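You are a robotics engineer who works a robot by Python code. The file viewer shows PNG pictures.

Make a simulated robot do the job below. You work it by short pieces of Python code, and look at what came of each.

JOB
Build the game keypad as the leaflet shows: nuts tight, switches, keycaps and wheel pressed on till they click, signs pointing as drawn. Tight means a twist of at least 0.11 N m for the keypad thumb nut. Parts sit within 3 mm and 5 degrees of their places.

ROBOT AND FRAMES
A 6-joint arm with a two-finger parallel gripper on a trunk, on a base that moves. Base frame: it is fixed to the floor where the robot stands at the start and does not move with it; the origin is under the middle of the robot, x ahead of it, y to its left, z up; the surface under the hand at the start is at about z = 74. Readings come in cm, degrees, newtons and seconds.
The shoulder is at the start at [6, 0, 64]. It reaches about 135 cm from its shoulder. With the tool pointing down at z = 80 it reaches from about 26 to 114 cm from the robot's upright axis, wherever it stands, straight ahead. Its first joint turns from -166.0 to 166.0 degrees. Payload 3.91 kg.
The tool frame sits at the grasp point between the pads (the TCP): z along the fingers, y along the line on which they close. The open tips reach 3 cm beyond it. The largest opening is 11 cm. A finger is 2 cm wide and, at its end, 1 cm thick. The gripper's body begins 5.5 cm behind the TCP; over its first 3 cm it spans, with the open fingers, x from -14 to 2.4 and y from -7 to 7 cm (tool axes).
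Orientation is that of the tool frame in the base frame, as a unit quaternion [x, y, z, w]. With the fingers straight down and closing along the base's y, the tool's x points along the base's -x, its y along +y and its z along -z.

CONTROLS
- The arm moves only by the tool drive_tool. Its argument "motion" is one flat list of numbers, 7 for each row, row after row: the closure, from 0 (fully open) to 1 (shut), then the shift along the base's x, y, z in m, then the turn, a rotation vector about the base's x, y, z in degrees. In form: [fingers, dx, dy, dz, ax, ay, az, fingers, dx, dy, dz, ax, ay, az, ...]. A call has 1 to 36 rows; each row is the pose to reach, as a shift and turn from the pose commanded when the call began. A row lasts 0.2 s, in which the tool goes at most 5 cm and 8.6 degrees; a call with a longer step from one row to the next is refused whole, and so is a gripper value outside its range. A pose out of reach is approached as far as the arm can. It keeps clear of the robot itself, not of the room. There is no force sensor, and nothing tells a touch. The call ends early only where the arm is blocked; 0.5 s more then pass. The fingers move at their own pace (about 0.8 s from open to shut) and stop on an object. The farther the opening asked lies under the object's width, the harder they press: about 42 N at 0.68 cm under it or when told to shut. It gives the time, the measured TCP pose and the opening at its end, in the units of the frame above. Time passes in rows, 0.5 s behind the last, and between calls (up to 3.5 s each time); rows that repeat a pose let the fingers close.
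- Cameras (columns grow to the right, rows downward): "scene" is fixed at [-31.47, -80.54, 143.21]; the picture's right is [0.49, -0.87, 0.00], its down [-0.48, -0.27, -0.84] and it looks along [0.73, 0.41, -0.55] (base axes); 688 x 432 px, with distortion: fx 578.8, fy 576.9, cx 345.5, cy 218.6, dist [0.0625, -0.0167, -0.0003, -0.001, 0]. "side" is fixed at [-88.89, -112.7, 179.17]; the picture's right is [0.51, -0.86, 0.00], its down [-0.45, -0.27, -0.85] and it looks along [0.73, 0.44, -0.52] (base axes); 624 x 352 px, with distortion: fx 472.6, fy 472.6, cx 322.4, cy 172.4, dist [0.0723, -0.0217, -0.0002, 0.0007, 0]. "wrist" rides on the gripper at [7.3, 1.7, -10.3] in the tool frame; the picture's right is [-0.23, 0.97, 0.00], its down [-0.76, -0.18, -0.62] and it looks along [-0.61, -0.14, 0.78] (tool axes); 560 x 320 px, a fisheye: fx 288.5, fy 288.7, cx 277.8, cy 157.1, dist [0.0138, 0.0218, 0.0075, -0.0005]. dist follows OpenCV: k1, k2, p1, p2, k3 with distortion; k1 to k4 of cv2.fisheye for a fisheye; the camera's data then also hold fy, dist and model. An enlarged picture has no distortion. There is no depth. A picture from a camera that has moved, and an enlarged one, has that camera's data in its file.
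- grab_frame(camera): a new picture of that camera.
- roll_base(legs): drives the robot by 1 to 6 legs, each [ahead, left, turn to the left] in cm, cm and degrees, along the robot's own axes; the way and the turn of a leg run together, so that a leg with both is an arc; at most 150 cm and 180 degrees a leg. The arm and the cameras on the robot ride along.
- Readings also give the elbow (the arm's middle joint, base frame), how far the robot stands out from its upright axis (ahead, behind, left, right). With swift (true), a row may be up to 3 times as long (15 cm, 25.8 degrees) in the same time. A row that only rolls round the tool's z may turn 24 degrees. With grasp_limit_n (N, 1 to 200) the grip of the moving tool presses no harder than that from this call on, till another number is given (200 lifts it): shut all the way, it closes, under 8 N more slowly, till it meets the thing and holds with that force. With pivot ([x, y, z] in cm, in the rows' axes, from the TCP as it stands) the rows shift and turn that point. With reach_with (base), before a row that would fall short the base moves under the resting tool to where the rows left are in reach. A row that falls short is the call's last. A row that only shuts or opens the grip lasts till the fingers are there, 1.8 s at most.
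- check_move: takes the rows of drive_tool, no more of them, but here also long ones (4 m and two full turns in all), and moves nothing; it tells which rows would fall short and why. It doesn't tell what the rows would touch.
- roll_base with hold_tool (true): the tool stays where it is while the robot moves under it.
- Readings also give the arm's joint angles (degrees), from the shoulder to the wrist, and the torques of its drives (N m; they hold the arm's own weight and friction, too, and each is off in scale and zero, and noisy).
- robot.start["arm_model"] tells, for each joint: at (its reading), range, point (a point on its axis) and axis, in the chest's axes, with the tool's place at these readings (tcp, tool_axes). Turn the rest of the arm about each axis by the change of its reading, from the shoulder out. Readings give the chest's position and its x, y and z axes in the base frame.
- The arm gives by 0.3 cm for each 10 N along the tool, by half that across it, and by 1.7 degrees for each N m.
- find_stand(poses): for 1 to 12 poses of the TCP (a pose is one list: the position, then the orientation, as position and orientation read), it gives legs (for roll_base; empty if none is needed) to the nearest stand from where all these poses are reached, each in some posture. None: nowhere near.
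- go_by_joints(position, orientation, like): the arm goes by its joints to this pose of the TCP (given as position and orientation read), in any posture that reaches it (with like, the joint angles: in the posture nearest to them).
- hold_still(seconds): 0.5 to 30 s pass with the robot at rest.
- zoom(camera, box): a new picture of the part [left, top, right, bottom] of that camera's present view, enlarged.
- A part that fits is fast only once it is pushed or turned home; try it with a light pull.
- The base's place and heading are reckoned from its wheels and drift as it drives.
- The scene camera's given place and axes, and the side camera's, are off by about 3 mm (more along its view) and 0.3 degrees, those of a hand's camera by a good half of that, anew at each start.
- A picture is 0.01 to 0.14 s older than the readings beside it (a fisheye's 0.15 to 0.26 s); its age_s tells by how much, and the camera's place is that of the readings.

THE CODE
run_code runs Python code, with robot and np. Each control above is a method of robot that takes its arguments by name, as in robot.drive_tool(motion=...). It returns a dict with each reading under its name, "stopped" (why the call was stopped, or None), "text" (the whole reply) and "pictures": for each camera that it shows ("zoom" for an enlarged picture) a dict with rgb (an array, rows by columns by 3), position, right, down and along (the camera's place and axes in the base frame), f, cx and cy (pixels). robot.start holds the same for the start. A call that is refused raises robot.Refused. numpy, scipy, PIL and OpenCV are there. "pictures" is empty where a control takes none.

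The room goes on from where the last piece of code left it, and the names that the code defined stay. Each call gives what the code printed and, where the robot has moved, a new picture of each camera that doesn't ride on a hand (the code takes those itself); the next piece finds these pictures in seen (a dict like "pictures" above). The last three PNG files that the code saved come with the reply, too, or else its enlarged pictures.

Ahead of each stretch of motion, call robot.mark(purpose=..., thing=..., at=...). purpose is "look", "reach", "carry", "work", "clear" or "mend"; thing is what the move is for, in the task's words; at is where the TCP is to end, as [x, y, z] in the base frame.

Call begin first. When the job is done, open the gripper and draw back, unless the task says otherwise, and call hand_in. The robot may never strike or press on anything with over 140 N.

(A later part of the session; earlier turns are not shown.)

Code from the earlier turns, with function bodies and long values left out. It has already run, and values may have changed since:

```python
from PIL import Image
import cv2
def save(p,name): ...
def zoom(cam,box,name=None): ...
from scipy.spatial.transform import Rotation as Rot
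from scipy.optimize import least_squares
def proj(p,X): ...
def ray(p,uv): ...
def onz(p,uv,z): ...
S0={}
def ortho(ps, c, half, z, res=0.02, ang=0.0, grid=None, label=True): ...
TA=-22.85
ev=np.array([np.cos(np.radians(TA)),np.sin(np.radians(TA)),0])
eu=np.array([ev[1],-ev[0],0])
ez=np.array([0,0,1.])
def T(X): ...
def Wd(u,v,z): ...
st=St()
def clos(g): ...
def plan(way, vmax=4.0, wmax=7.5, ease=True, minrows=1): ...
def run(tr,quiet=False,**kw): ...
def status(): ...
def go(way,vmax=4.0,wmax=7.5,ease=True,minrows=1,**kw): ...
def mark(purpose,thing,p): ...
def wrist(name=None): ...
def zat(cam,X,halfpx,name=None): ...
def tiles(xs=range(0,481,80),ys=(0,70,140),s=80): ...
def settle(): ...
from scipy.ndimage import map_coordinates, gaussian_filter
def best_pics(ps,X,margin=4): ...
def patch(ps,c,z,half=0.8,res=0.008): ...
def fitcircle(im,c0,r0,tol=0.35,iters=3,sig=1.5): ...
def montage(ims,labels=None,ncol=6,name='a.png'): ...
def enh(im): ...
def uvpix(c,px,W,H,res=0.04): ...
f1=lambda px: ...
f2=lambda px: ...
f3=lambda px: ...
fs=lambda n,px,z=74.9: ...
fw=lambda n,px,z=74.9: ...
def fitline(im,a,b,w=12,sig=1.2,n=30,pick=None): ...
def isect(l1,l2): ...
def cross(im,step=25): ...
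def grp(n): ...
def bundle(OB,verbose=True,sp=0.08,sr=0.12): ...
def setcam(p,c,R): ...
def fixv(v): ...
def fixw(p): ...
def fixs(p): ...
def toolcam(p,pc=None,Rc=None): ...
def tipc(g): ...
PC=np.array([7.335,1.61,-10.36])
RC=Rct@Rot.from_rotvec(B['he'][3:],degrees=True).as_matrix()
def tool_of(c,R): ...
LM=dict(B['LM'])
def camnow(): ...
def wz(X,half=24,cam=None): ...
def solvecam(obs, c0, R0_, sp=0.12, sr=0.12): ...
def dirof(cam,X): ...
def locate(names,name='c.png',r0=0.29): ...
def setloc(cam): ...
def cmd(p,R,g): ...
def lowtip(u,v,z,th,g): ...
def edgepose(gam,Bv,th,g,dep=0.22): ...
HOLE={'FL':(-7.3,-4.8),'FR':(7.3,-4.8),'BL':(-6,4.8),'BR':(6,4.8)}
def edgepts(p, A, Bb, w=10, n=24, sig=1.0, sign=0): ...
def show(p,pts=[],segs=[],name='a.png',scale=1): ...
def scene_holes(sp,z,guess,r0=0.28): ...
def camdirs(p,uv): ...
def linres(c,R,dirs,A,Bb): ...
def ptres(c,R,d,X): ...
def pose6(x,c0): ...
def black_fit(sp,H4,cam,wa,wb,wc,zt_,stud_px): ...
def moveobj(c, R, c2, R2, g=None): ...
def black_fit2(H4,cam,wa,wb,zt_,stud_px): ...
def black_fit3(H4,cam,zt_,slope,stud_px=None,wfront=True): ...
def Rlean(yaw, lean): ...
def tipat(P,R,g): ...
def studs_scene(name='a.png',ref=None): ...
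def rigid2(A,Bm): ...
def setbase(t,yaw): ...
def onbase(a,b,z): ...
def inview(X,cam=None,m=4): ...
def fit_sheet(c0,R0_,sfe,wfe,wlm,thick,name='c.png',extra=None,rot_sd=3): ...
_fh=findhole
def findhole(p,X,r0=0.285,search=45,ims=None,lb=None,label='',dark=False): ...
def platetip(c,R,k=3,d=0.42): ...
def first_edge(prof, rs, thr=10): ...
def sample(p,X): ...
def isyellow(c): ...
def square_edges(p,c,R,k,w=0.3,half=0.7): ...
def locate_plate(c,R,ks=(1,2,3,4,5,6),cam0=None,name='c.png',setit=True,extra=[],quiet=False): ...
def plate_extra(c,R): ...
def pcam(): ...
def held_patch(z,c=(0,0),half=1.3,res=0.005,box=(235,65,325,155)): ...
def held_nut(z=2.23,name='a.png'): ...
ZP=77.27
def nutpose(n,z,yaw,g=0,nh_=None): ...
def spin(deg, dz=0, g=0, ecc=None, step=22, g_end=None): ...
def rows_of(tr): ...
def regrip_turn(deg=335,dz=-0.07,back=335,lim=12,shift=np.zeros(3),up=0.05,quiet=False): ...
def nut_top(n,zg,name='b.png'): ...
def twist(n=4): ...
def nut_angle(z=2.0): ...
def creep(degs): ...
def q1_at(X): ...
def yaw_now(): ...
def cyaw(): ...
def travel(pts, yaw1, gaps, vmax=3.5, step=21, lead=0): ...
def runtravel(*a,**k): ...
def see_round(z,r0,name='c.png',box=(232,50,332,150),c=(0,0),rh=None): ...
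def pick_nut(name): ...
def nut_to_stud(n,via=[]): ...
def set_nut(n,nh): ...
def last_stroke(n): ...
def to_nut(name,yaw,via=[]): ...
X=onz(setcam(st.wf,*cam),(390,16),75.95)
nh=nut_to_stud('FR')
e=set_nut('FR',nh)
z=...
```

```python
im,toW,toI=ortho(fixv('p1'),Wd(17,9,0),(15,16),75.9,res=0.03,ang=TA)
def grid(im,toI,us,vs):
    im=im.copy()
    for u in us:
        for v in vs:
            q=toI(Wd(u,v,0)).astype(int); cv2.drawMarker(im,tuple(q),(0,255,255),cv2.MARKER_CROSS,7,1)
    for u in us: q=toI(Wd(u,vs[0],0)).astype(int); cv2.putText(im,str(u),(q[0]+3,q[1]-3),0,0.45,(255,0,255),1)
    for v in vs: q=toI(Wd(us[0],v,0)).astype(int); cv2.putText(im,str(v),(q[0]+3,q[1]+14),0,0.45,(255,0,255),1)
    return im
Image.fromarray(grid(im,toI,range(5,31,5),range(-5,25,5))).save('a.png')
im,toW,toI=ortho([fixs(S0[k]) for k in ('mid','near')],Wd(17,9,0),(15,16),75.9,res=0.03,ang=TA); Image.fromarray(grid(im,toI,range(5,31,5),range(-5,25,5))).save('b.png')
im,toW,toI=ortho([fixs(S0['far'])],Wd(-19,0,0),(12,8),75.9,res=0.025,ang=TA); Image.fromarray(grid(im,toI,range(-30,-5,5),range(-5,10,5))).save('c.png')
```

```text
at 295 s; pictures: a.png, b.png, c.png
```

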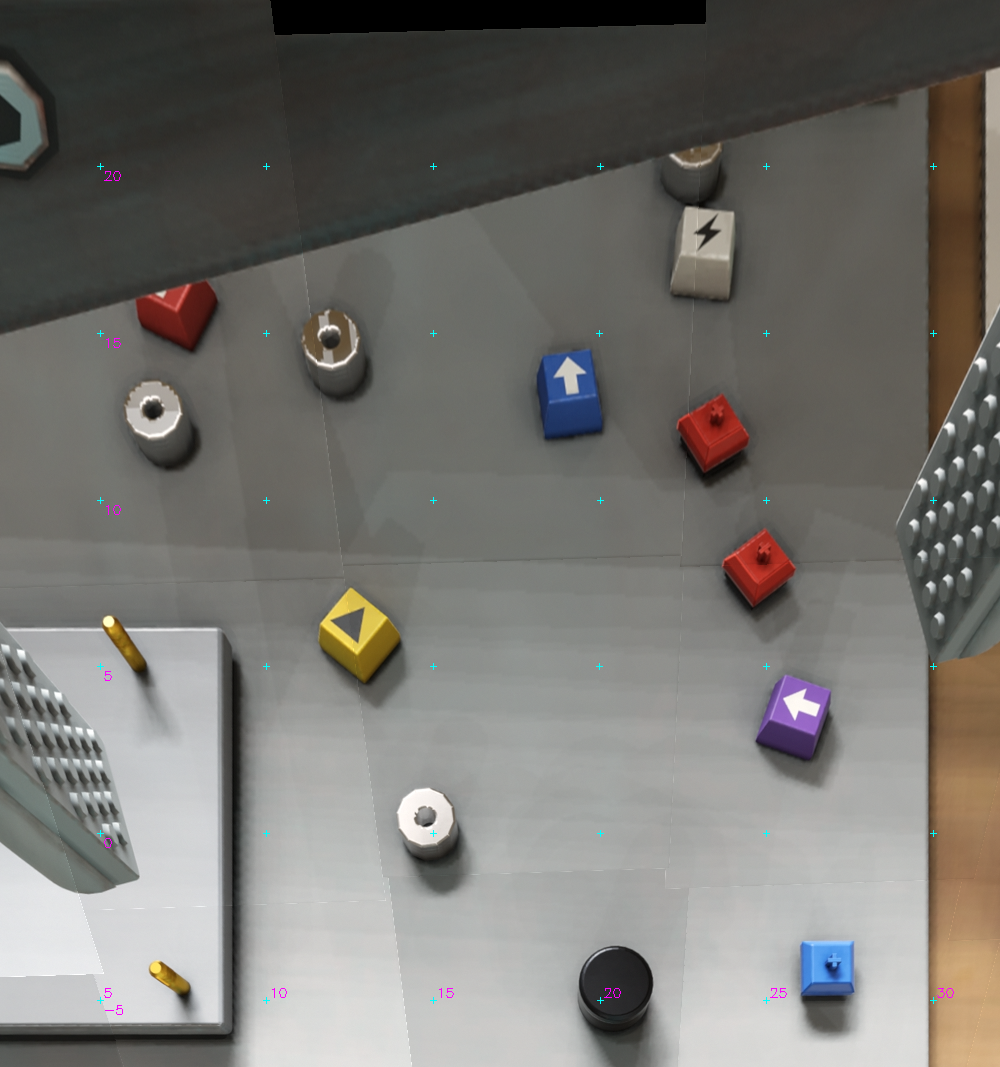

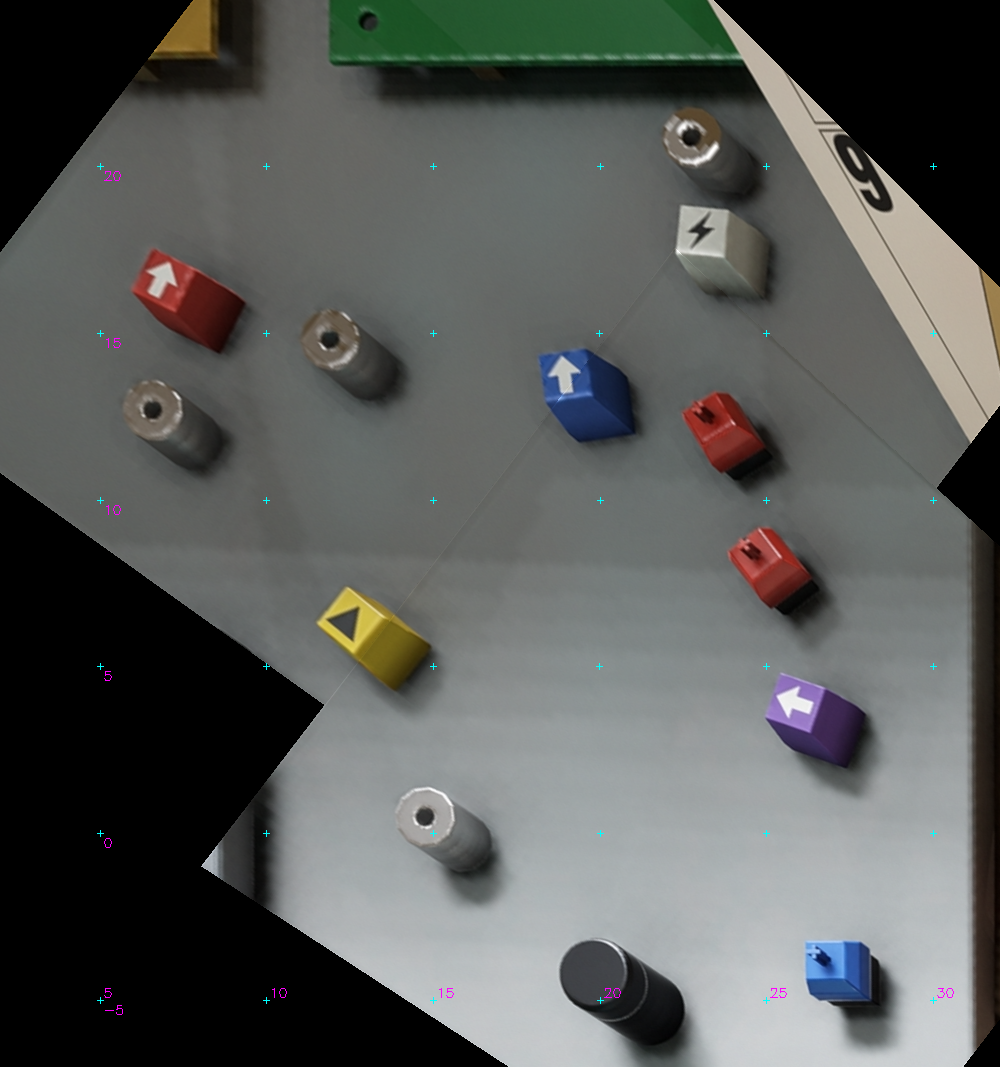

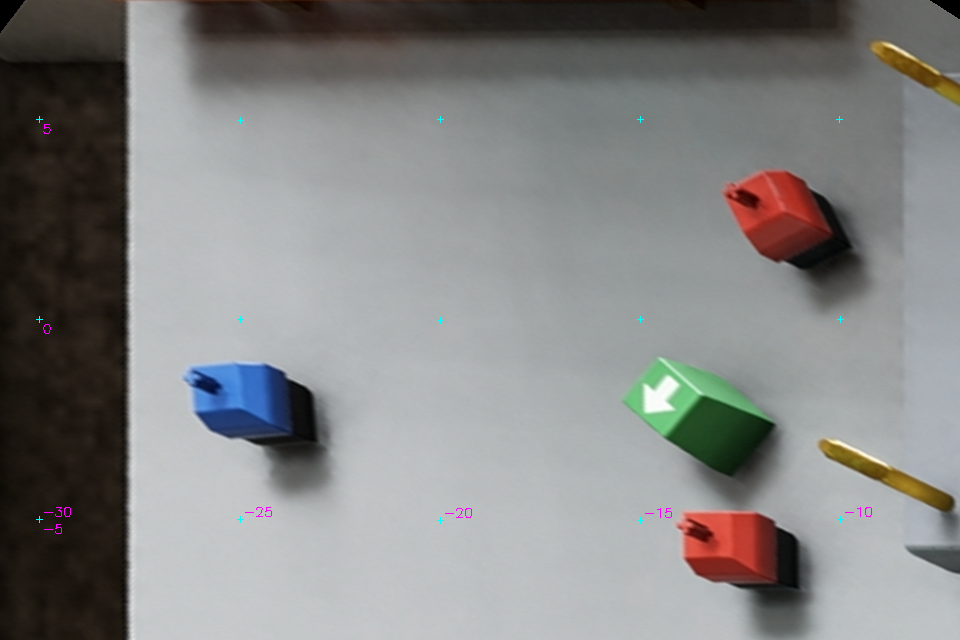

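```python
def to_nut(name,yaw,via=[]):
    st.off=0.05*eu-0.2*ev+0.28*ez
    mark('clear','thumb nut',st.cp+2*ez)
    run([(st.cp,st.cR,2.8)],quiet=True)
    X=LM[name]; mark('reach','thumb nut',np.r_[X[:2],78.2])
    tipnow=st.cp+st.off-3*ez; dirn=(via[-1] if via else tipnow)-X; dirn[2]=0; dirn/=np.linalg.norm(dirn)
    tr=travel([tipnow+2.6*ez]+via+[np.r_[X[:2],79.2]+1.2*dirn,np.r_[X[:2],77.2]],yaw,[3]*(3+len(via)),step=8.2)
    print('min pod u margin',min(32.4-T(p+R@[-14,s*3.5,0])[0] for p,R,g in tr for s in(-1,1)))
    run(tr,quiet=True); settle(); status(); save(st.wf,'a.png')
to_nut('nutD',4,[Wd(11,8,81),Wd(17,17.5,80.5)])
tw=studs_scene('b.png')
pick_nut('nutD')
```

```text
min pod u margin 3.893389400941569
t 301.8 tcp [22.769 20.75  80.16 ] err [ 0.093 -0.339  0.24 ] rot err [ 0.293  0.179 -0.15 ] gap 3.02 q [24.1 28.1 80.4  0.3 71.5 -5.3] tq [  1.34 -44.71 -13.25   0.3   -0.26   0.07]
actual tcp [22.719 20.782 80.29 ] off uvz [ 0.043 -0.307  0.37 ] rot off uvz [-0.322  0.121 -0.167]
seen at [ 0.069 -0.008  4.32 ] r 0.880 e 1.29
t 304.3 tcp [22.55  20.755 77.91 ] err [-0.113 -0.246  0.08 ] rot err [ 0.274  0.065 -0.15 ] gap 1.67 q [24.  28.6 81.9  0.4 69.3 -5.2] tq [  1.42 -44.71 -13.75   0.33  -0.28   0.02]
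at 304 s; pictures: scene, side, a.png, b.png, c.png
```

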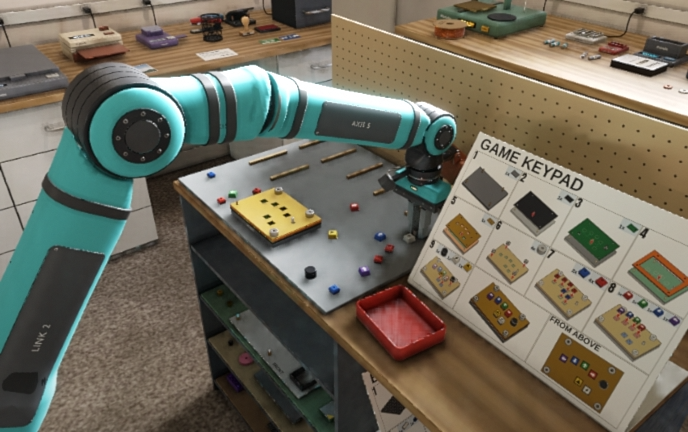

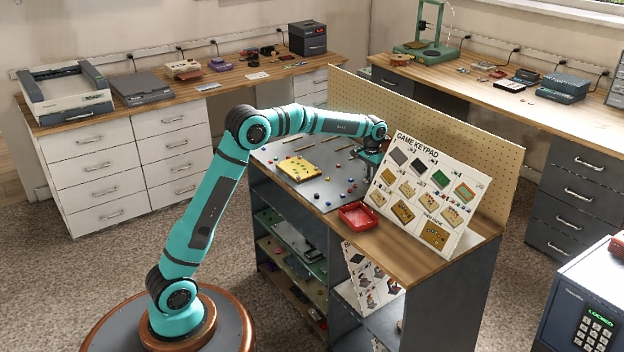

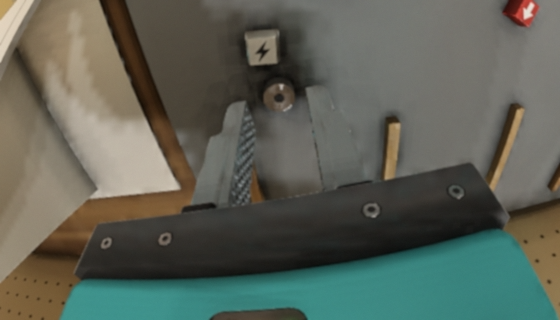

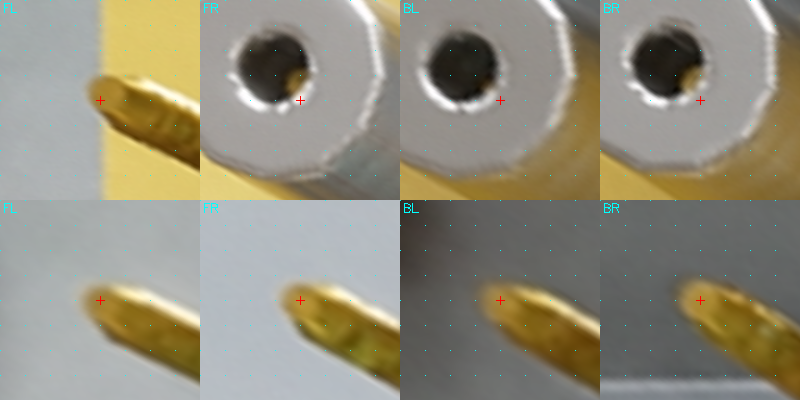

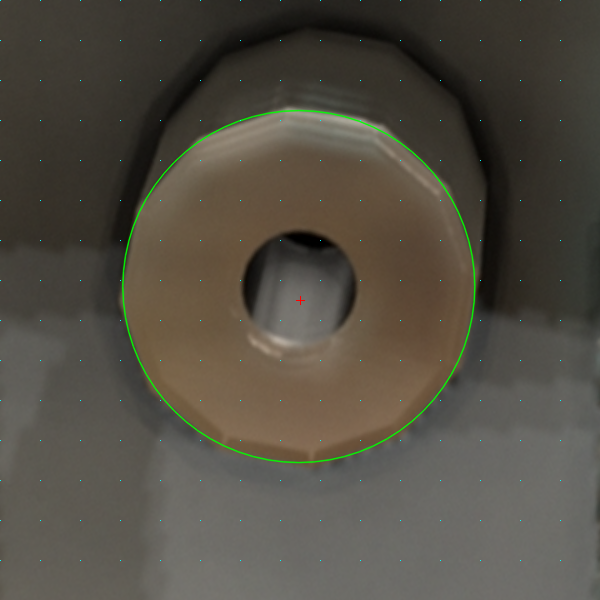

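```python
def base_from_scene(ns,extra={}):
    A=[];P=[];ims=[];lb=[]
    for n in ns:
        X=np.r_[LM['st'+n][:2],78.315]; Y=_fh(fixs(zat('scene',X,22)),X,0.28,40,ims,lb,n,True)
        if Y is not None: A.append(HOLE[n]); P.append(T(Y))
    for n,Y in extra.items(): A.append(HOLE[n]); P.append(T(Y))
    t,yaw,e=rigid2(A,P); print('base',t,yaw,e,len(A))
    if len(A)>=3 and e.max()<0.06: setbase(t,yaw)
base_from_scene(['BL','BR','FR'],{'FL':np.r_[tw['FL'](107,93),0]})
def nut_to_stud(n,via=[],zt=2.23):
    S_=LM['st'+n]; y0=22.85+167-q1_at(S_); st.off=-0.1*eu-0.18*ev+0.25*ez
    mark('carry','thumb nut',np.r_[S_[:2],80.8])
    tipnow=st.cp+st.off-3*ez; dirn=(via[-1]-S_); dirn[2]=0; dirn/=np.linalg.norm(dirn)
    tr=travel([tipnow+3.2*ez-1*eu]+via+[np.r_[S_[:2],79.8]+1.6*dirn,np.r_[S_[:2],78.75]],y0,[0]*(3+len(via)),step=8.2)
    print('min cam u margin',min(32.4-T(p+R@[10,s,0])[0] for p,R,g in tr for s in(-0.6,4)))
    run(tr,quiet=True)
    settle(); status(); save(st.wf,'a.png')
    locate_plate(onbase(0,0,ZP),st.bR,name='b.png')
    a,r=see_round(zt,0.875,rh=0.28); nh=np.array([a[0],a[1],zt+1])
    print('nut bottom vs stud',T(st.ap+st.aR@nh)-T(S_)); return nh
nh=nut_to_stud('FL',[Wd(12,13,80.5),Wd(0,1,80.6)],2.05)
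```

```text
base [0.402 0.195] 0.6804257430145496 [0.025 0.004 0.02  0.009] 4
min cam u margin 5.811507725978046
t 310.5 tcp [-6.708 -4.812 81.9  ] err [ 0.033 -0.301  0.4  ] rot err [ 0.175  0.221 -0.018] gap 1.67 q [  -1.7    9.5  105.6    0.3   64.7 -167.3] tq [  1.29 -28.89 -13.13   0.31  -0.07   0.08]
edges 8 rms 0.016 bad [] corr [ 0.134 -0.094  0.031  0.027 -0.004  0.011]
actual tcp [-6.631 -4.697 81.909] off uvz [ 0.11  -0.185  0.409] rot off uvz [-0.345 -0.063  0.   ]
seen at [0.075 0.009 2.05 ] r 0.884 e 1.73
nut bottom vs stud [0.195 0.055 0.759]
at 310 s; pictures: scene, side, a.png, b.png, c.png
```

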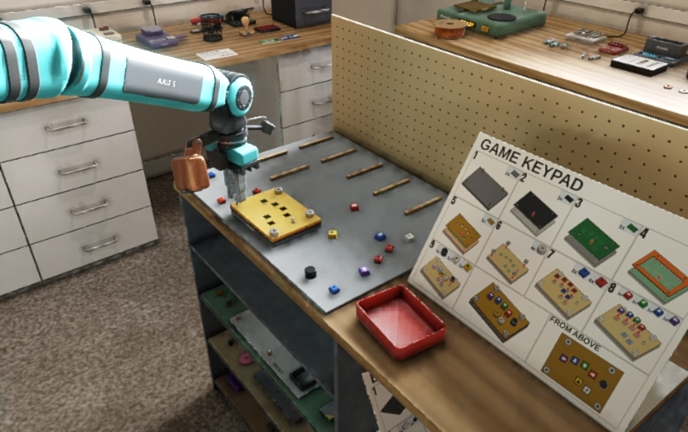

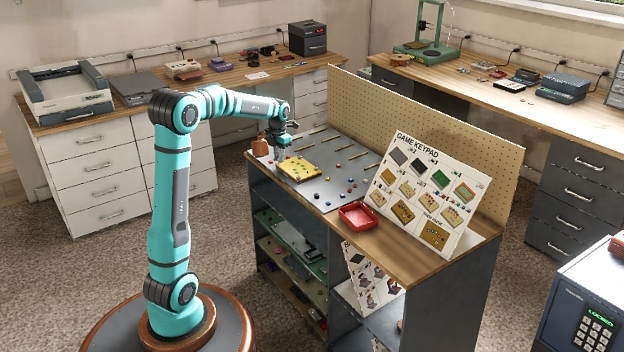

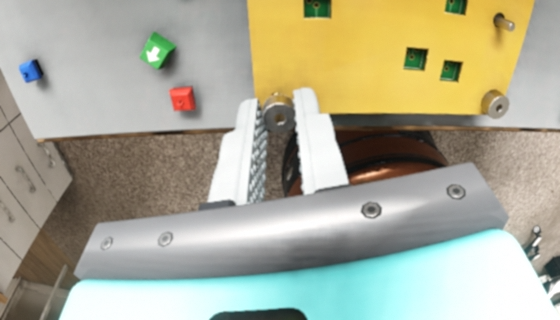

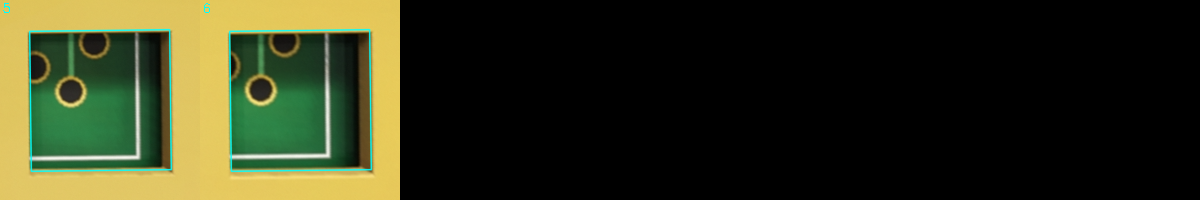

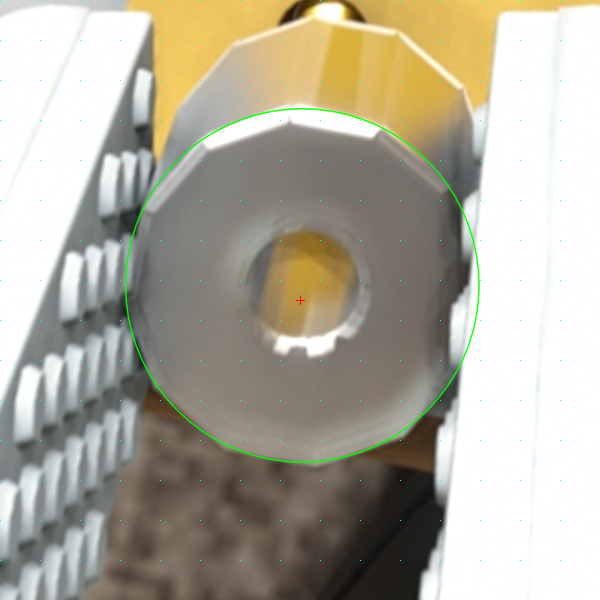

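```python
X=np.r_[LM['stFL'][:2],ZP]; im,toW,toI=patch(wz(X,24,st.cam),X,ZP,half=0.8,res=0.004); im=im.copy(); cv2.circle(im,(200,200),int(0.285/.004),(0,255,255),1,cv2.LINE_AA)
X2=onbase(-8.5,0-2,ZP); im2,_,_=patch(wz(X2,24,st.cam),X2,ZP,half=0.8,res=0.004)
montage([cross(im),cross(im2)],None,2,'a.png')
```

```text
at 310 s; pictures: a.png
```

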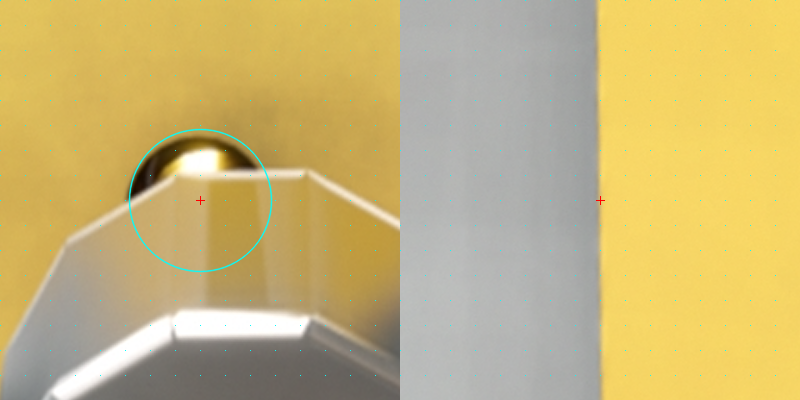

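```python
def set_nut(n,nh):
    S_=LM['st'+n]-0.02*ev; d=S_-(st.ap+st.aR@nh); h=-d[2]; d[2]=0; p=st.cp+d*0.85
    run([(p-max(0,h-0.3)*ez,st.cR,0)]+[(p-(h+z)*ez,st.cR,0) for z in (-0.15,0.08,0.28,0.45,0.55)],quiet=True)
    settle(); status(); locate_plate(onbase(0,0,ZP),st.bR,name=None)
    a,r=see_round(nh[2]-1,0.875,rh=0.28,name='a.png'); e=T(st.ap+st.aR@[a[0],a[1],nh[2]])-T(S_); print('nut bottom vs stud',e); return e
e=set_nut('FL',nh)
if e[2]<-0.3:
    mark('work','thumb nut',st.cp)
    run(spin(335,-0.04,0,nh[:2])); nut_top('FL',78.58)
```

```text
t 312.3 tcp [-6.932 -4.82  80.67 ] err [-0.025 -0.245  0.479] rot err [-0.031  0.472 -0.132] gap 1.69 q [  -2.    10.2  106.2    0.    63.8 -166.8] tq [ -1.66 -24.16 -12.22   1.15  -1.16   0.04]
edges 8 rms 0.018 bad [] corr [ 0.126 -0.069  0.054  0.031  0.002  0.008]
actual tcp [-6.859 -4.666 80.789] off uvz [ 0.048 -0.091  0.598] rot off uvz [-0.489 -0.336 -0.156]
seen at [0.016 0.008 2.05 ] r 0.876 e 2.21
nut bottom vs stud [-0.007  0.04  -0.361]
t 316.3 tcp [-7.003 -4.807 80.32 ] err [-0.127 -0.241  0.169] rot err [-0.096 -0.543  0.367] gap 1.65 q [ -2.    9.9 106.7   0.1  62.5 167.7] tq [  0.99 -27.86  -8.2    0.41   1.66  -0.06]
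nut top z 78.633 lateral 0.002 r 0.280 e 0.52
at 316 s; pictures: scene, side, a.png, b.png
```

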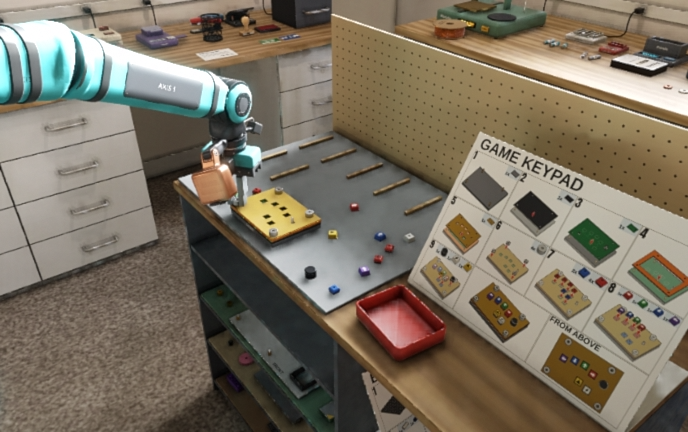

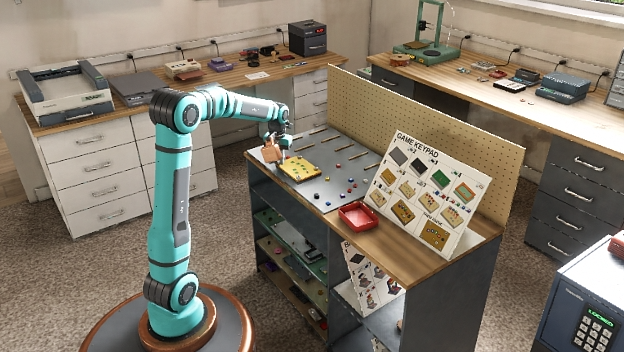

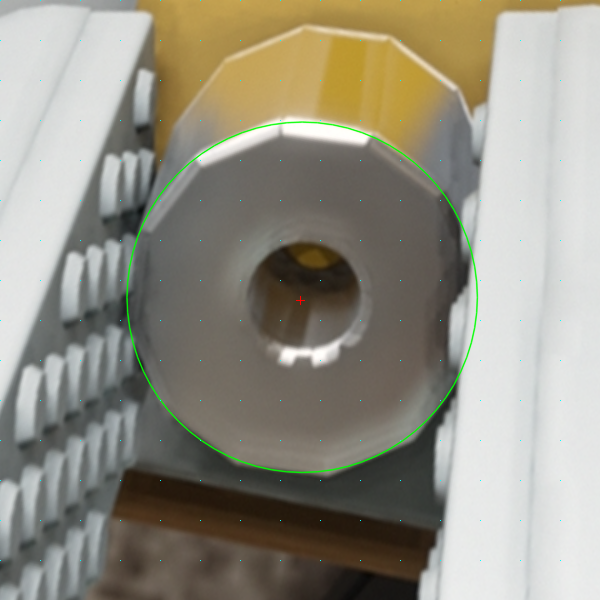

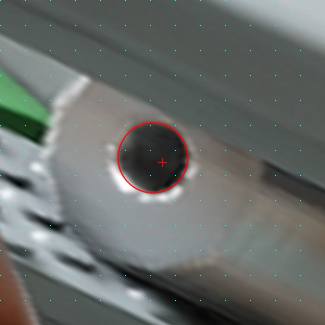

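```python
tr=[(st.cp,st.cR,2.6)]+spin(-335,0.15,2.6); run(tr,quiet=True); settle(); status()
locate_plate(onbase(0,0,ZP),st.bR,name=None)
a,r=see_round(st.ap[2]-78.62,0.875,rh=0.28,name='a.png')
p=st.cp+st.cR@[a[0],a[1],0]*0.8
run([(p,st.cR,2.1)],quiet=True)
run([(st.cp,st.cR,0)]*2+spin(335,-0.1,0),grasp_limit_n=16); nut_top('FL',78.56)
```

```text
t 321.4 tcp [-6.916 -4.781 80.47 ] err [-0.041 -0.215  0.169] rot err [-0.042  0.357  0.096] gap 2.6 q [  -2.    10.1  106.4    0.2   63.5 -167.2] tq [  1.04 -29.17 -12.72   0.2   -0.01   0.06]
edges 8 rms 0.019 bad [] corr [ 0.1   -0.072 -0.06   0.042 -0.01   0.017]
actual tcp [-6.843 -4.704 80.698] off uvz [ 0.033 -0.139  0.397] rot off uvz [-0.35  -0.142  0.257]
seen at [0.058 0.012 2.078] r 0.887 e 1.49
t 326.7 tcp [-6.971 -4.728 80.48 ] err [-0.095 -0.21   0.279] rot err [ 0.163  0.182 -0.101] gap 1.67 q [ -1.9  10.2 106.4   0.3  63.4 168. ] tq [  1.95 -27.7  -13.55   0.04  -0.59  -0.03]
nut top z 78.555 lateral 0.007 r 0.279 e 0.53
at 327 s; pictures: scene, side, a.png, b.png
```

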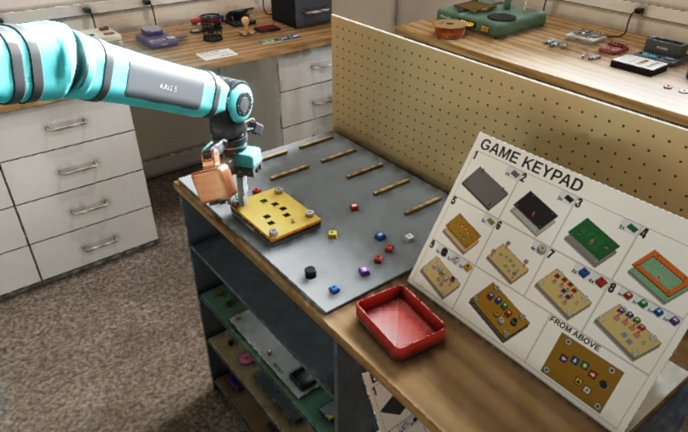

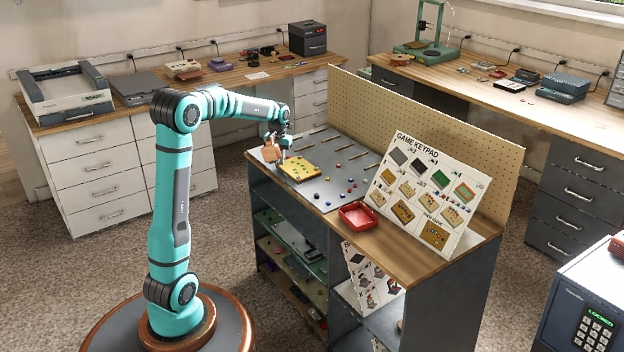

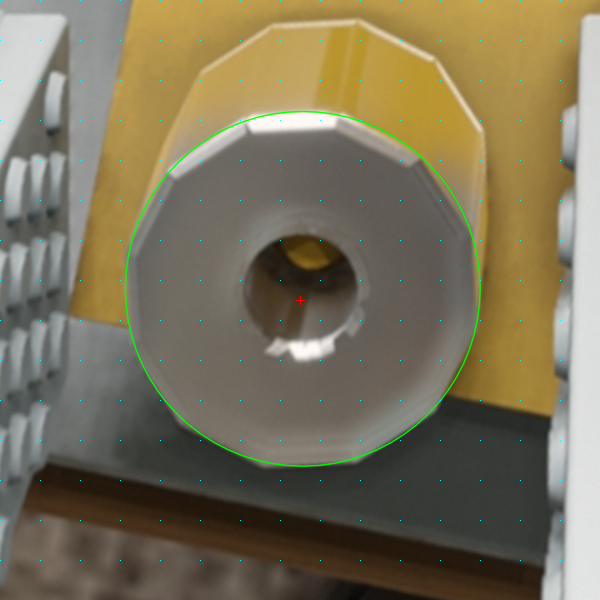

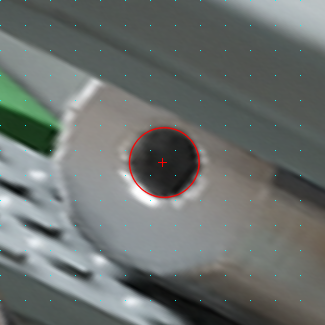

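```python
for z in (78.48,78.41,78.33):
    regrip_turn(lim=16,up=0.06); zz=nut_top('FL',z)
def last_stroke(n,back=335):
    regrip_turn(deg=back-45,back=back,lim=16,dz=-0.03); settle(); a=nut_angle(2.15)
    run(spin(45,0,0),quiet=True); t=st.tq[6]; settle(); b=nut_angle(2.15); print('nut angle',a,b,'tq',t,'gap',st.gap); nut_top(n,78.3)
    return ((b[1]-a[1]+7.5)%30)-7.5
print(last_stroke('FL',200)); SB=zat('scene',Wd(0,-1,77),57,'a.png')
```

```text
t 336.3 tcp [-6.91  -4.822 80.48 ] err [-0.034 -0.304  0.289] rot err [ 0.077 -0.06   0.126] gap 1.61 q [ -2.    9.9 106.6   0.2  63.  167.8] tq [  1.23 -28.61 -11.04   0.47   0.23  -0.03]
nut top z 78.478 lateral 0.002 r 0.281 e 0.75
t 345.9 tcp [-6.866 -4.977 80.52 ] err [ 0.01  -0.459  0.339] rot err [-0.306  0.24  -0.101] gap 1.62 q [ -2.1  10.  106.6  -0.2  63.2 168.4] tq [ -0.9  -31.37 -15.     0.61  -0.35   0.09]
nut top z 78.399 lateral 0.001 r 0.279 e 0.66
t 355.2 tcp [-6.865 -4.955 80.52 ] err [ 0.011 -0.436  0.349] rot err [ 0.091 -0.173  0.012] gap 1.66 q [ -1.9  10.  106.6   0.3  62.9 167.7] tq [  0.41 -28.64 -12.08   0.7    0.28  -0.07]
nut top z 78.367 lateral 0.001 r 0.281 e 0.54
t 362.0 tcp [-6.899 -4.795 80.42 ] err [-0.023 -0.277  0.229] rot err [-0.391  0.283  0.195] gap 1.68 q [ -2.   10.1 106.4  -0.1  63.3 123.1] tq [  1.61 -28.03 -13.36   0.2   -0.58  -0.06]
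nut angle (np.float64(18.0), np.float64(19.19999999999999), np.float64(0.11)) (np.float64(3.0), np.float64(19.19999999999999), np.float64(0.08)) tq -0.02 gap 1.68
nut top z 78.367 lateral 0.001 r 0.281 e 0.50
0.0
at 364 s; pictures: scene, side, b.png, a.png
```

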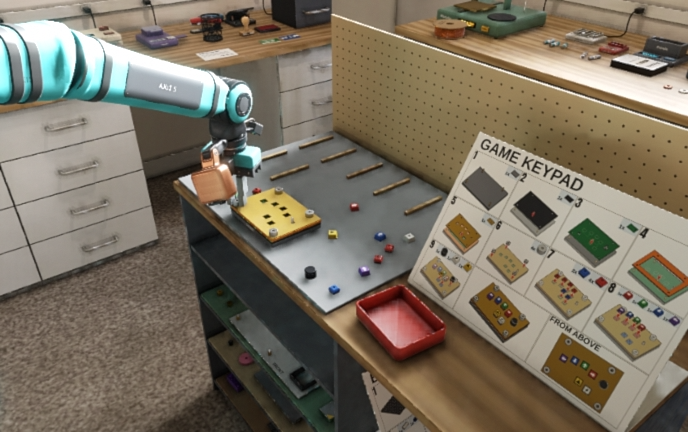

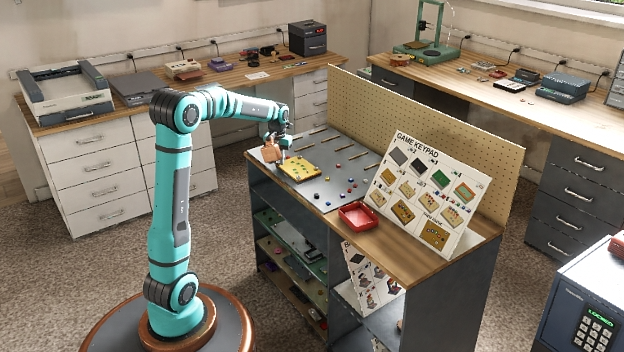

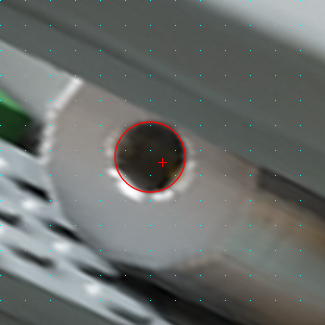

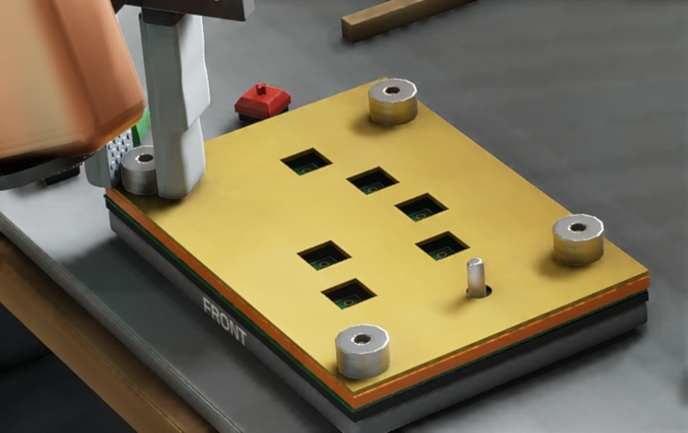

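```python
held_nut(2.15,'a.png')
pb=fixs(zat('scene',Wd(26.8,-4.1,75.7),12,'b.png'))
pk=fixs(zat('scene',Wd(25.9,3.7,75.5),12)); pw=fixs(zat('scene',Wd(20.5,-4.6,75.8),14))
montage([pk['rgb'],pw['rgb']],None,2,'c.png')
print(pb['f'],np.linalg.norm(pb['position']-Wd(26.8,-4.1,75.7)))
```

```text
hole [0.126 0.012 2.15 ] 0.2789246228917682 0.5117533483825802 outline [0.134 0.01  2.15 ] 0.8828144585527185 2.739306937273099
9155.1 104.76919247471791
at 364 s; pictures: a.png, b.png, c.png
```

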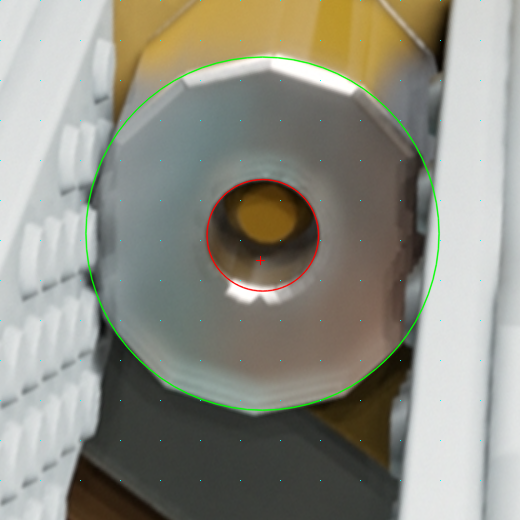

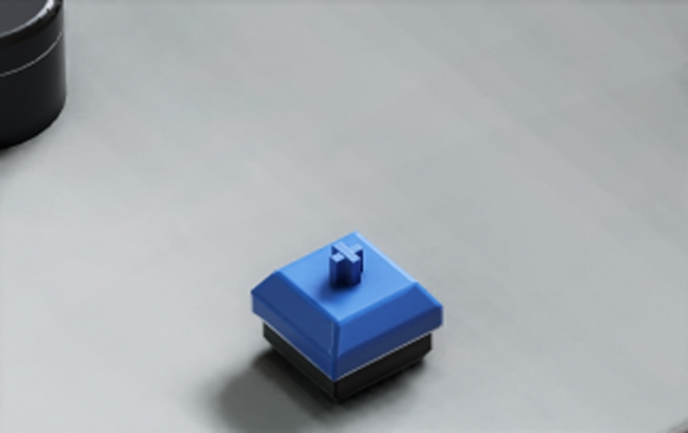

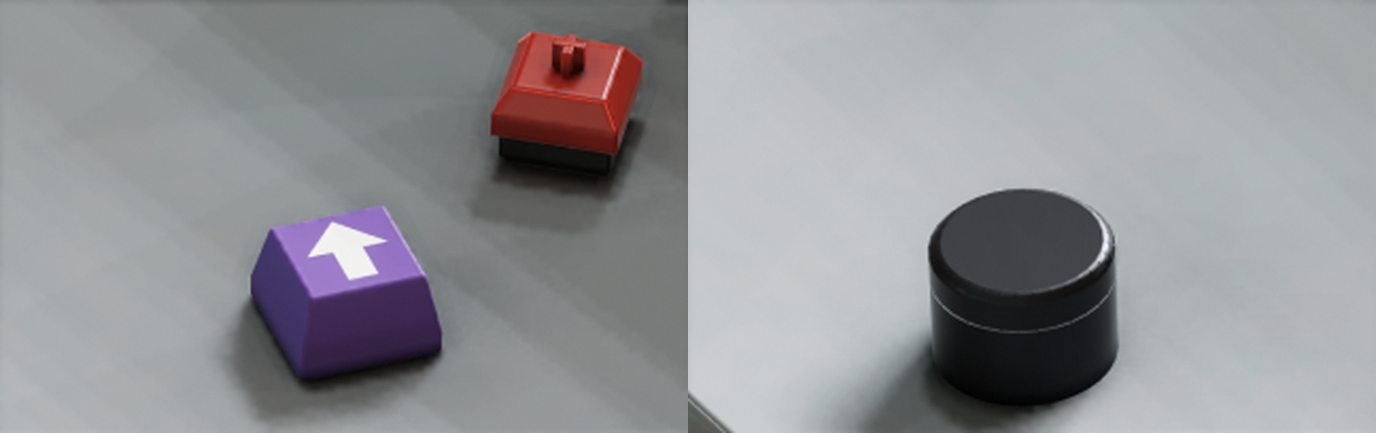

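```python
ZM=74.96
def goto_hover(X,yaw,thing,gap,ztip,lift=2.4,via=[],zpass=79.4,off=None):
    if off is not None: st.off=off
    mark('reach',thing,np.r_[X[:2],ztip+1.5])
    tipnow=st.cp+st.off-3*ez; dirn=(via[-1] if via else tipnow)-X; dirn[2]=0; L=np.linalg.norm(dirn); dirn/=L
    pts=[tipnow+lift*ez]+via+[np.r_[X[:2],zpass]+min(1.2,L/4)*dirn,np.r_[X[:2],ztip]]
    tr=travel(pts,yaw,[st.cg]+[gap]*(len(pts)-1),step=8.2)
    clear(tr); run(tr,quiet=True); settle(); status()
def clear(tr):
    # least distance of hand parts to the leaflet board and the pegboard
    pts=np.array([[x,y,z] for x,ys,zs in ((-14.5,(-4,0,4),(-5.5,-10,-15)),(-10,(-4,4),(-5.5,-15)),(10,(-0.5,4),(-8,-13)),(2.4,(-7.5,7.5),(-5.5,-11)),(-2.4,(-7.5,7.5),(-5.5,-11)),(0,(-6,6),(-15,-26)),(6,(0,),(-15,-26)),(-6,(0,),(-15,-26))) for y in ys for z in zs],float)
    m=99;mp=99
    for p,R,g in tr:
        Q=T(p+pts@R.T); s=np.clip(((Q[:,1]-8.8)*0.51+(Q[:,2]-75)*0.86),0,30); dv=Q[:,1]-8.8-0.51*s; dz=Q[:,2]-75-0.86*s
        m=min(m,np.sqrt(np.maximum(0,32.4-Q[:,0])**2+dv**2+dz**2).min()); mp=min(mp,38.2-Q[:,1].max())
    print('clear of leaflet %.1f pegboard %.1f'%(m,mp)); assert m>1.8 and mp>1.0
mark('clear','thumb nut',st.cp+2*ez)
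run([(st.cp,st.cR,2.8)],quiet=True)
goto_hover(Wd(-11.95,2.6,0),-60.3,'red switch',2.8,77.0,off=-0.05*eu-0.2*ev+0.28*ez)
save(st.wf,'a.png')
im,tw_=held_patch(st.p[2]+0.08-75.72,half=1.5,box=(232,50,332,150)); Image.fromarray(cross(im,40)).save('b.png')
zat('scene',Wd(-10,-1,76.5),32,'c.png')
```

```text
clear of leaflet 29.9 pegboard 24.7
t 368.5 tcp [-11.858   2.491  79.96 ] err [ 0.042 -0.309  0.24 ] rot err [0.069 0.073 0.368] gap 2.79 q [-3.1 18.1 96.   0.2 65.7 85.8] tq [  1.62 -36.21 -12.45   0.15  -0.23   0.01]
at 369 s; pictures: scene, side, a.png, b.png, c.png
```

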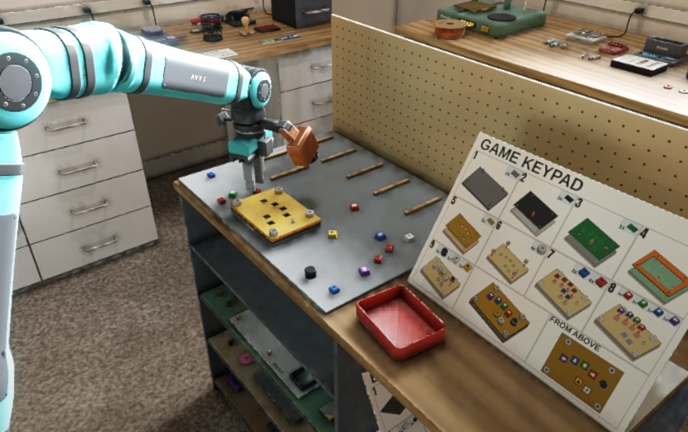

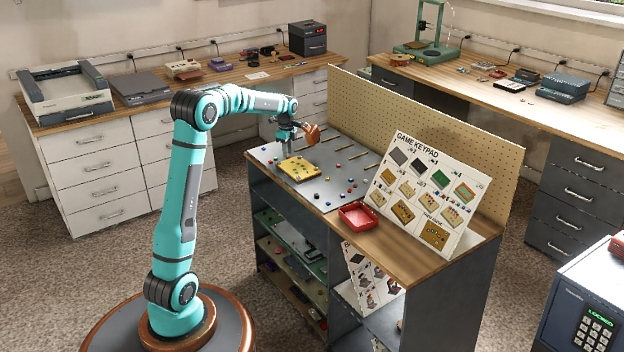

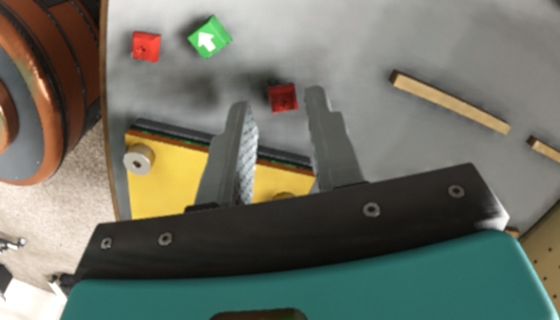

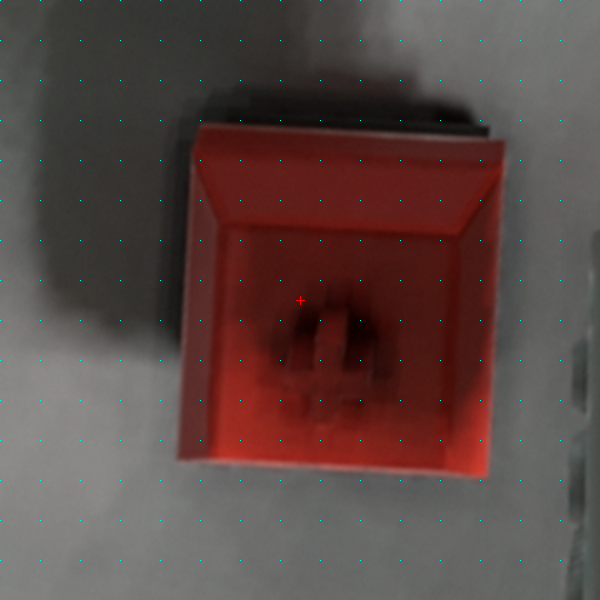

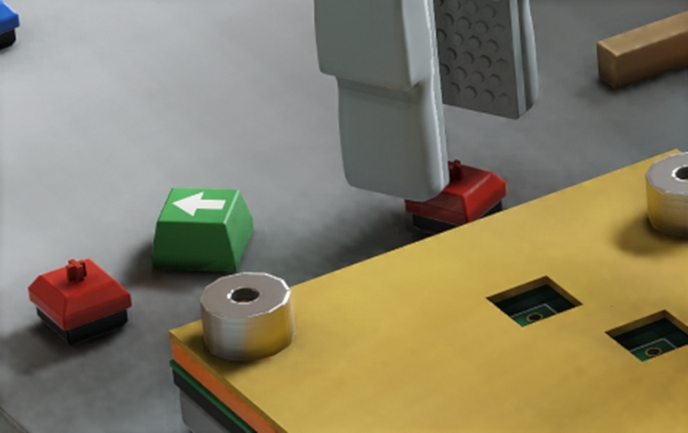

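```python
def wtool(box=(232,50,332,150)):
    return setcam(zoom('wrist',box),PC,RC)
def chroma(rgb,kind):
    f=np.asarray(rgb,float); R,G,Bl=f[...,0],f[...,1],f[...,2]; s=R+G+Bl+40
    return {'red':(R-np.maximum(G,Bl))/s,'blue':(Bl-R)/s,'green':(G-np.maximum(R,Bl))/s,'purple':(Bl+R-2*G)/s/2,'yellow':(np.minimum(R,G)-Bl)/s,'lum':s/800}[kind]
def objpt(x,a):
    # object point (ax, ay, height) -> tool frame; x=(x,y,z of the object's base,yaw)
    c,s=np.cos(np.radians(x[3])),np.sin(np.radians(x[3])); a=np.asarray(a,float)
    return np.stack([x[0]+c*a[...,0]-s*a[...,1],x[1]+s*a[...,0]+c*a[...,1],x[2]-a[...,2]],-1)
def fit_obj(p,kind,edges,x0,sd=(1,1,0.1,10),ws=(0.3,0.1,0.06),name='c.png',quiet=False):
    f=gaussian_filter(chroma(p['rgb'],kind),1.3); x=np.array(x0,float)
    for w in ws:
        E=[];P=[]
        for i,(A,Bb,nrm) in enumerate(edges):
            A=np.array(A,float);Bb=np.array(Bb,float); rs=np.arange(-w,w,0.003); D=[]
            for t in np.linspace(0,1,9):
                uv=proj(p,objpt(x,A+(Bb-A)*t+np.outer(rs,np.r_[nrm,0]))); pr=map_coordinates(f,[uv[:,1],uv[:,0]],order=1,mode='nearest')
                g=-np.gradient(pr); g=np.abs(g) if kind=='lum' else g; j=g.argmax(); D.append(uv[j])
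            P+=D; E.append((A,Bb,ray(p,np.array(D))))
        def res(x):
            r=[]
            for A,Bb,d in E:
                a,b=objpt(x,A),objpt(x,Bb); n=np.cross(d,(b-a)/np.linalg.norm(b-a)); n/=np.linalg.norm(n,axis=1,keepdims=True); r.append(n@(a-p['position'])/0.012)
            return np.concatenate(r+[(x-x0)/sd])
        s=least_squares(res,x,loss='cauchy' if w<0.2 else 'soft_l1',f_scale=1.5); x=s.x
    rr=s.fun[:-4].reshape(len(edges),-1)*0.012
    if not quiet: print('obj',x,'edge med',np.median(rr,1),'mad',np.median(np.abs(rr),1))
    if name: show(p,P,[(objpt(x,A),objpt(x,Bb)) for A,Bb,_ in edges],name)
    return x
a_=0.78
SWE=[((a_,-.55,0.5),(a_,.55,0.5),(1,0)),((-0.585,-.4,1.1),(-0.585,.4,1.1),(-1,0)),((-.5,-a_,0.78),(.5,-a_,0.78),(0,-1)),((-.5,a_,0.78),(.5,a_,0.78),(0,1))]
def blob_init(p,kind,z,h=0.8):
    m=gaussian_filter(chroma(p['rgb'],kind),2); m=(m>0.5*np.percentile(m,99)).astype(np.uint8); n,lab,stt,cen=cv2.connectedComponentsWithStats(m)
    c0=proj(p,[0,0,z-h]); k=min((i for i in range(1,n) if stt[i,4]>4000),key=lambda i:np.linalg.norm(cen[i]-c0))
    X=onz(p,cen[k],z-h); return [X[0],X[1],z,0]
setloc(camnow())
zb=0.5*(st.ap[2]+st.p[2]+0.06)-ZM
p=wtool(); x=fit_obj(p,'red',SWE,blob_init(p,'red',zb)); print(zb)
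x=fit_obj(p,'red',SWE,x,sd=(1,1,2,10),name=None)
```

```text
actual tcp [-11.865   2.599  79.955] off uvz [ 0.035 -0.201  0.235] rot off uvz [-0.016  0.074  0.265]
obj [-0.149  0.183  5.256  2.743] edge med [-0.003  0.001 -0.    -0.001] mad [0.004 0.001 0.004 0.002]
5.027657864711244
obj [-0.152  0.182  5.263  2.715] edge med [-0.001  0.001  0.001 -0.002] mad [0.001 0.001 0.004 0.003]
at 369 s; pictures: c.png
```

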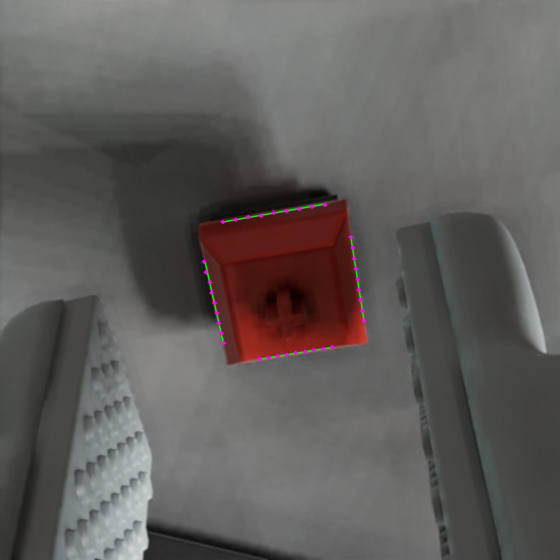

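```python
a_=0.768
SWE=[((a_,-.55,0.5),(a_,.55,0.5),(1,0)),((-0.575,-.4,1.1),(-0.575,.4,1.1),(-1,0)),((-.5,-a_,0.78),(.5,-a_,0.78),(0,-1)),((-.5,a_,0.78),(.5,a_,0.78),(0,1))]
x=fit_obj(p,'red',SWE,[x[0],x[1],zb,x[3]],sd=(1,1,0.05,10),name=None)
def descend_on(x,htip,gap):
    d=st.cR@[x[0],x[1],0]; d[2]=-(x[2]-3-htip)
    R=st.cR@Rot.from_euler('z',x[3],degrees=True).as_matrix(); p=st.cp+d
    go([(p+max(0.5,-d[2]*0.45)*ez,R,gap),(p,R,gap)],vmax=0.7,quiet=True); settle(); status()
descend_on(x,0.56,2.4)
setloc(camnow()); p=wtool(); x=fit_obj(p,'red',SWE,[0,0,3.56,0],sd=(1,1,1,10))
print('tip above mat: cam',st.ap[2]-3-ZM,'tcp',st.p[2]+0.06-3-ZM,'size',x[2]-3)
zat('scene',st.ap-3*ez,14,'b.png')
```

```text
obj [-0.121  0.309  5.191  2.429] edge med [ 0.004 -0.005 -0.009  0.043] mad [0.004 0.005 0.012 0.043]
t 370.6 tcp [-12.103   2.919  78.27 ] err [-0.155 -0.209  0.181] rot err [ 0.236 -0.087  0.199] gap 2.83 q [-3.  18.8 96.6  0.4 64.1 88.1] tq [  1.32 -36.18 -12.34   0.35  -0.27  -0.07]
actual tcp [-12.094   2.931  78.409] off uvz [-0.146 -0.197  0.32 ] rot off uvz [0.086 0.304 0.161]
obj [-0.007 -0.076  3.573  0.827] edge med [ 0.    -0.001 -0.002  0.002] mad [0.002 0.001 0.002 0.003]
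tip above mat: cam 0.4491830612998058 tcp 0.37000000000000455 size 0.5733589536872294
at 371 s; pictures: scene, side, c.png, b.png
```

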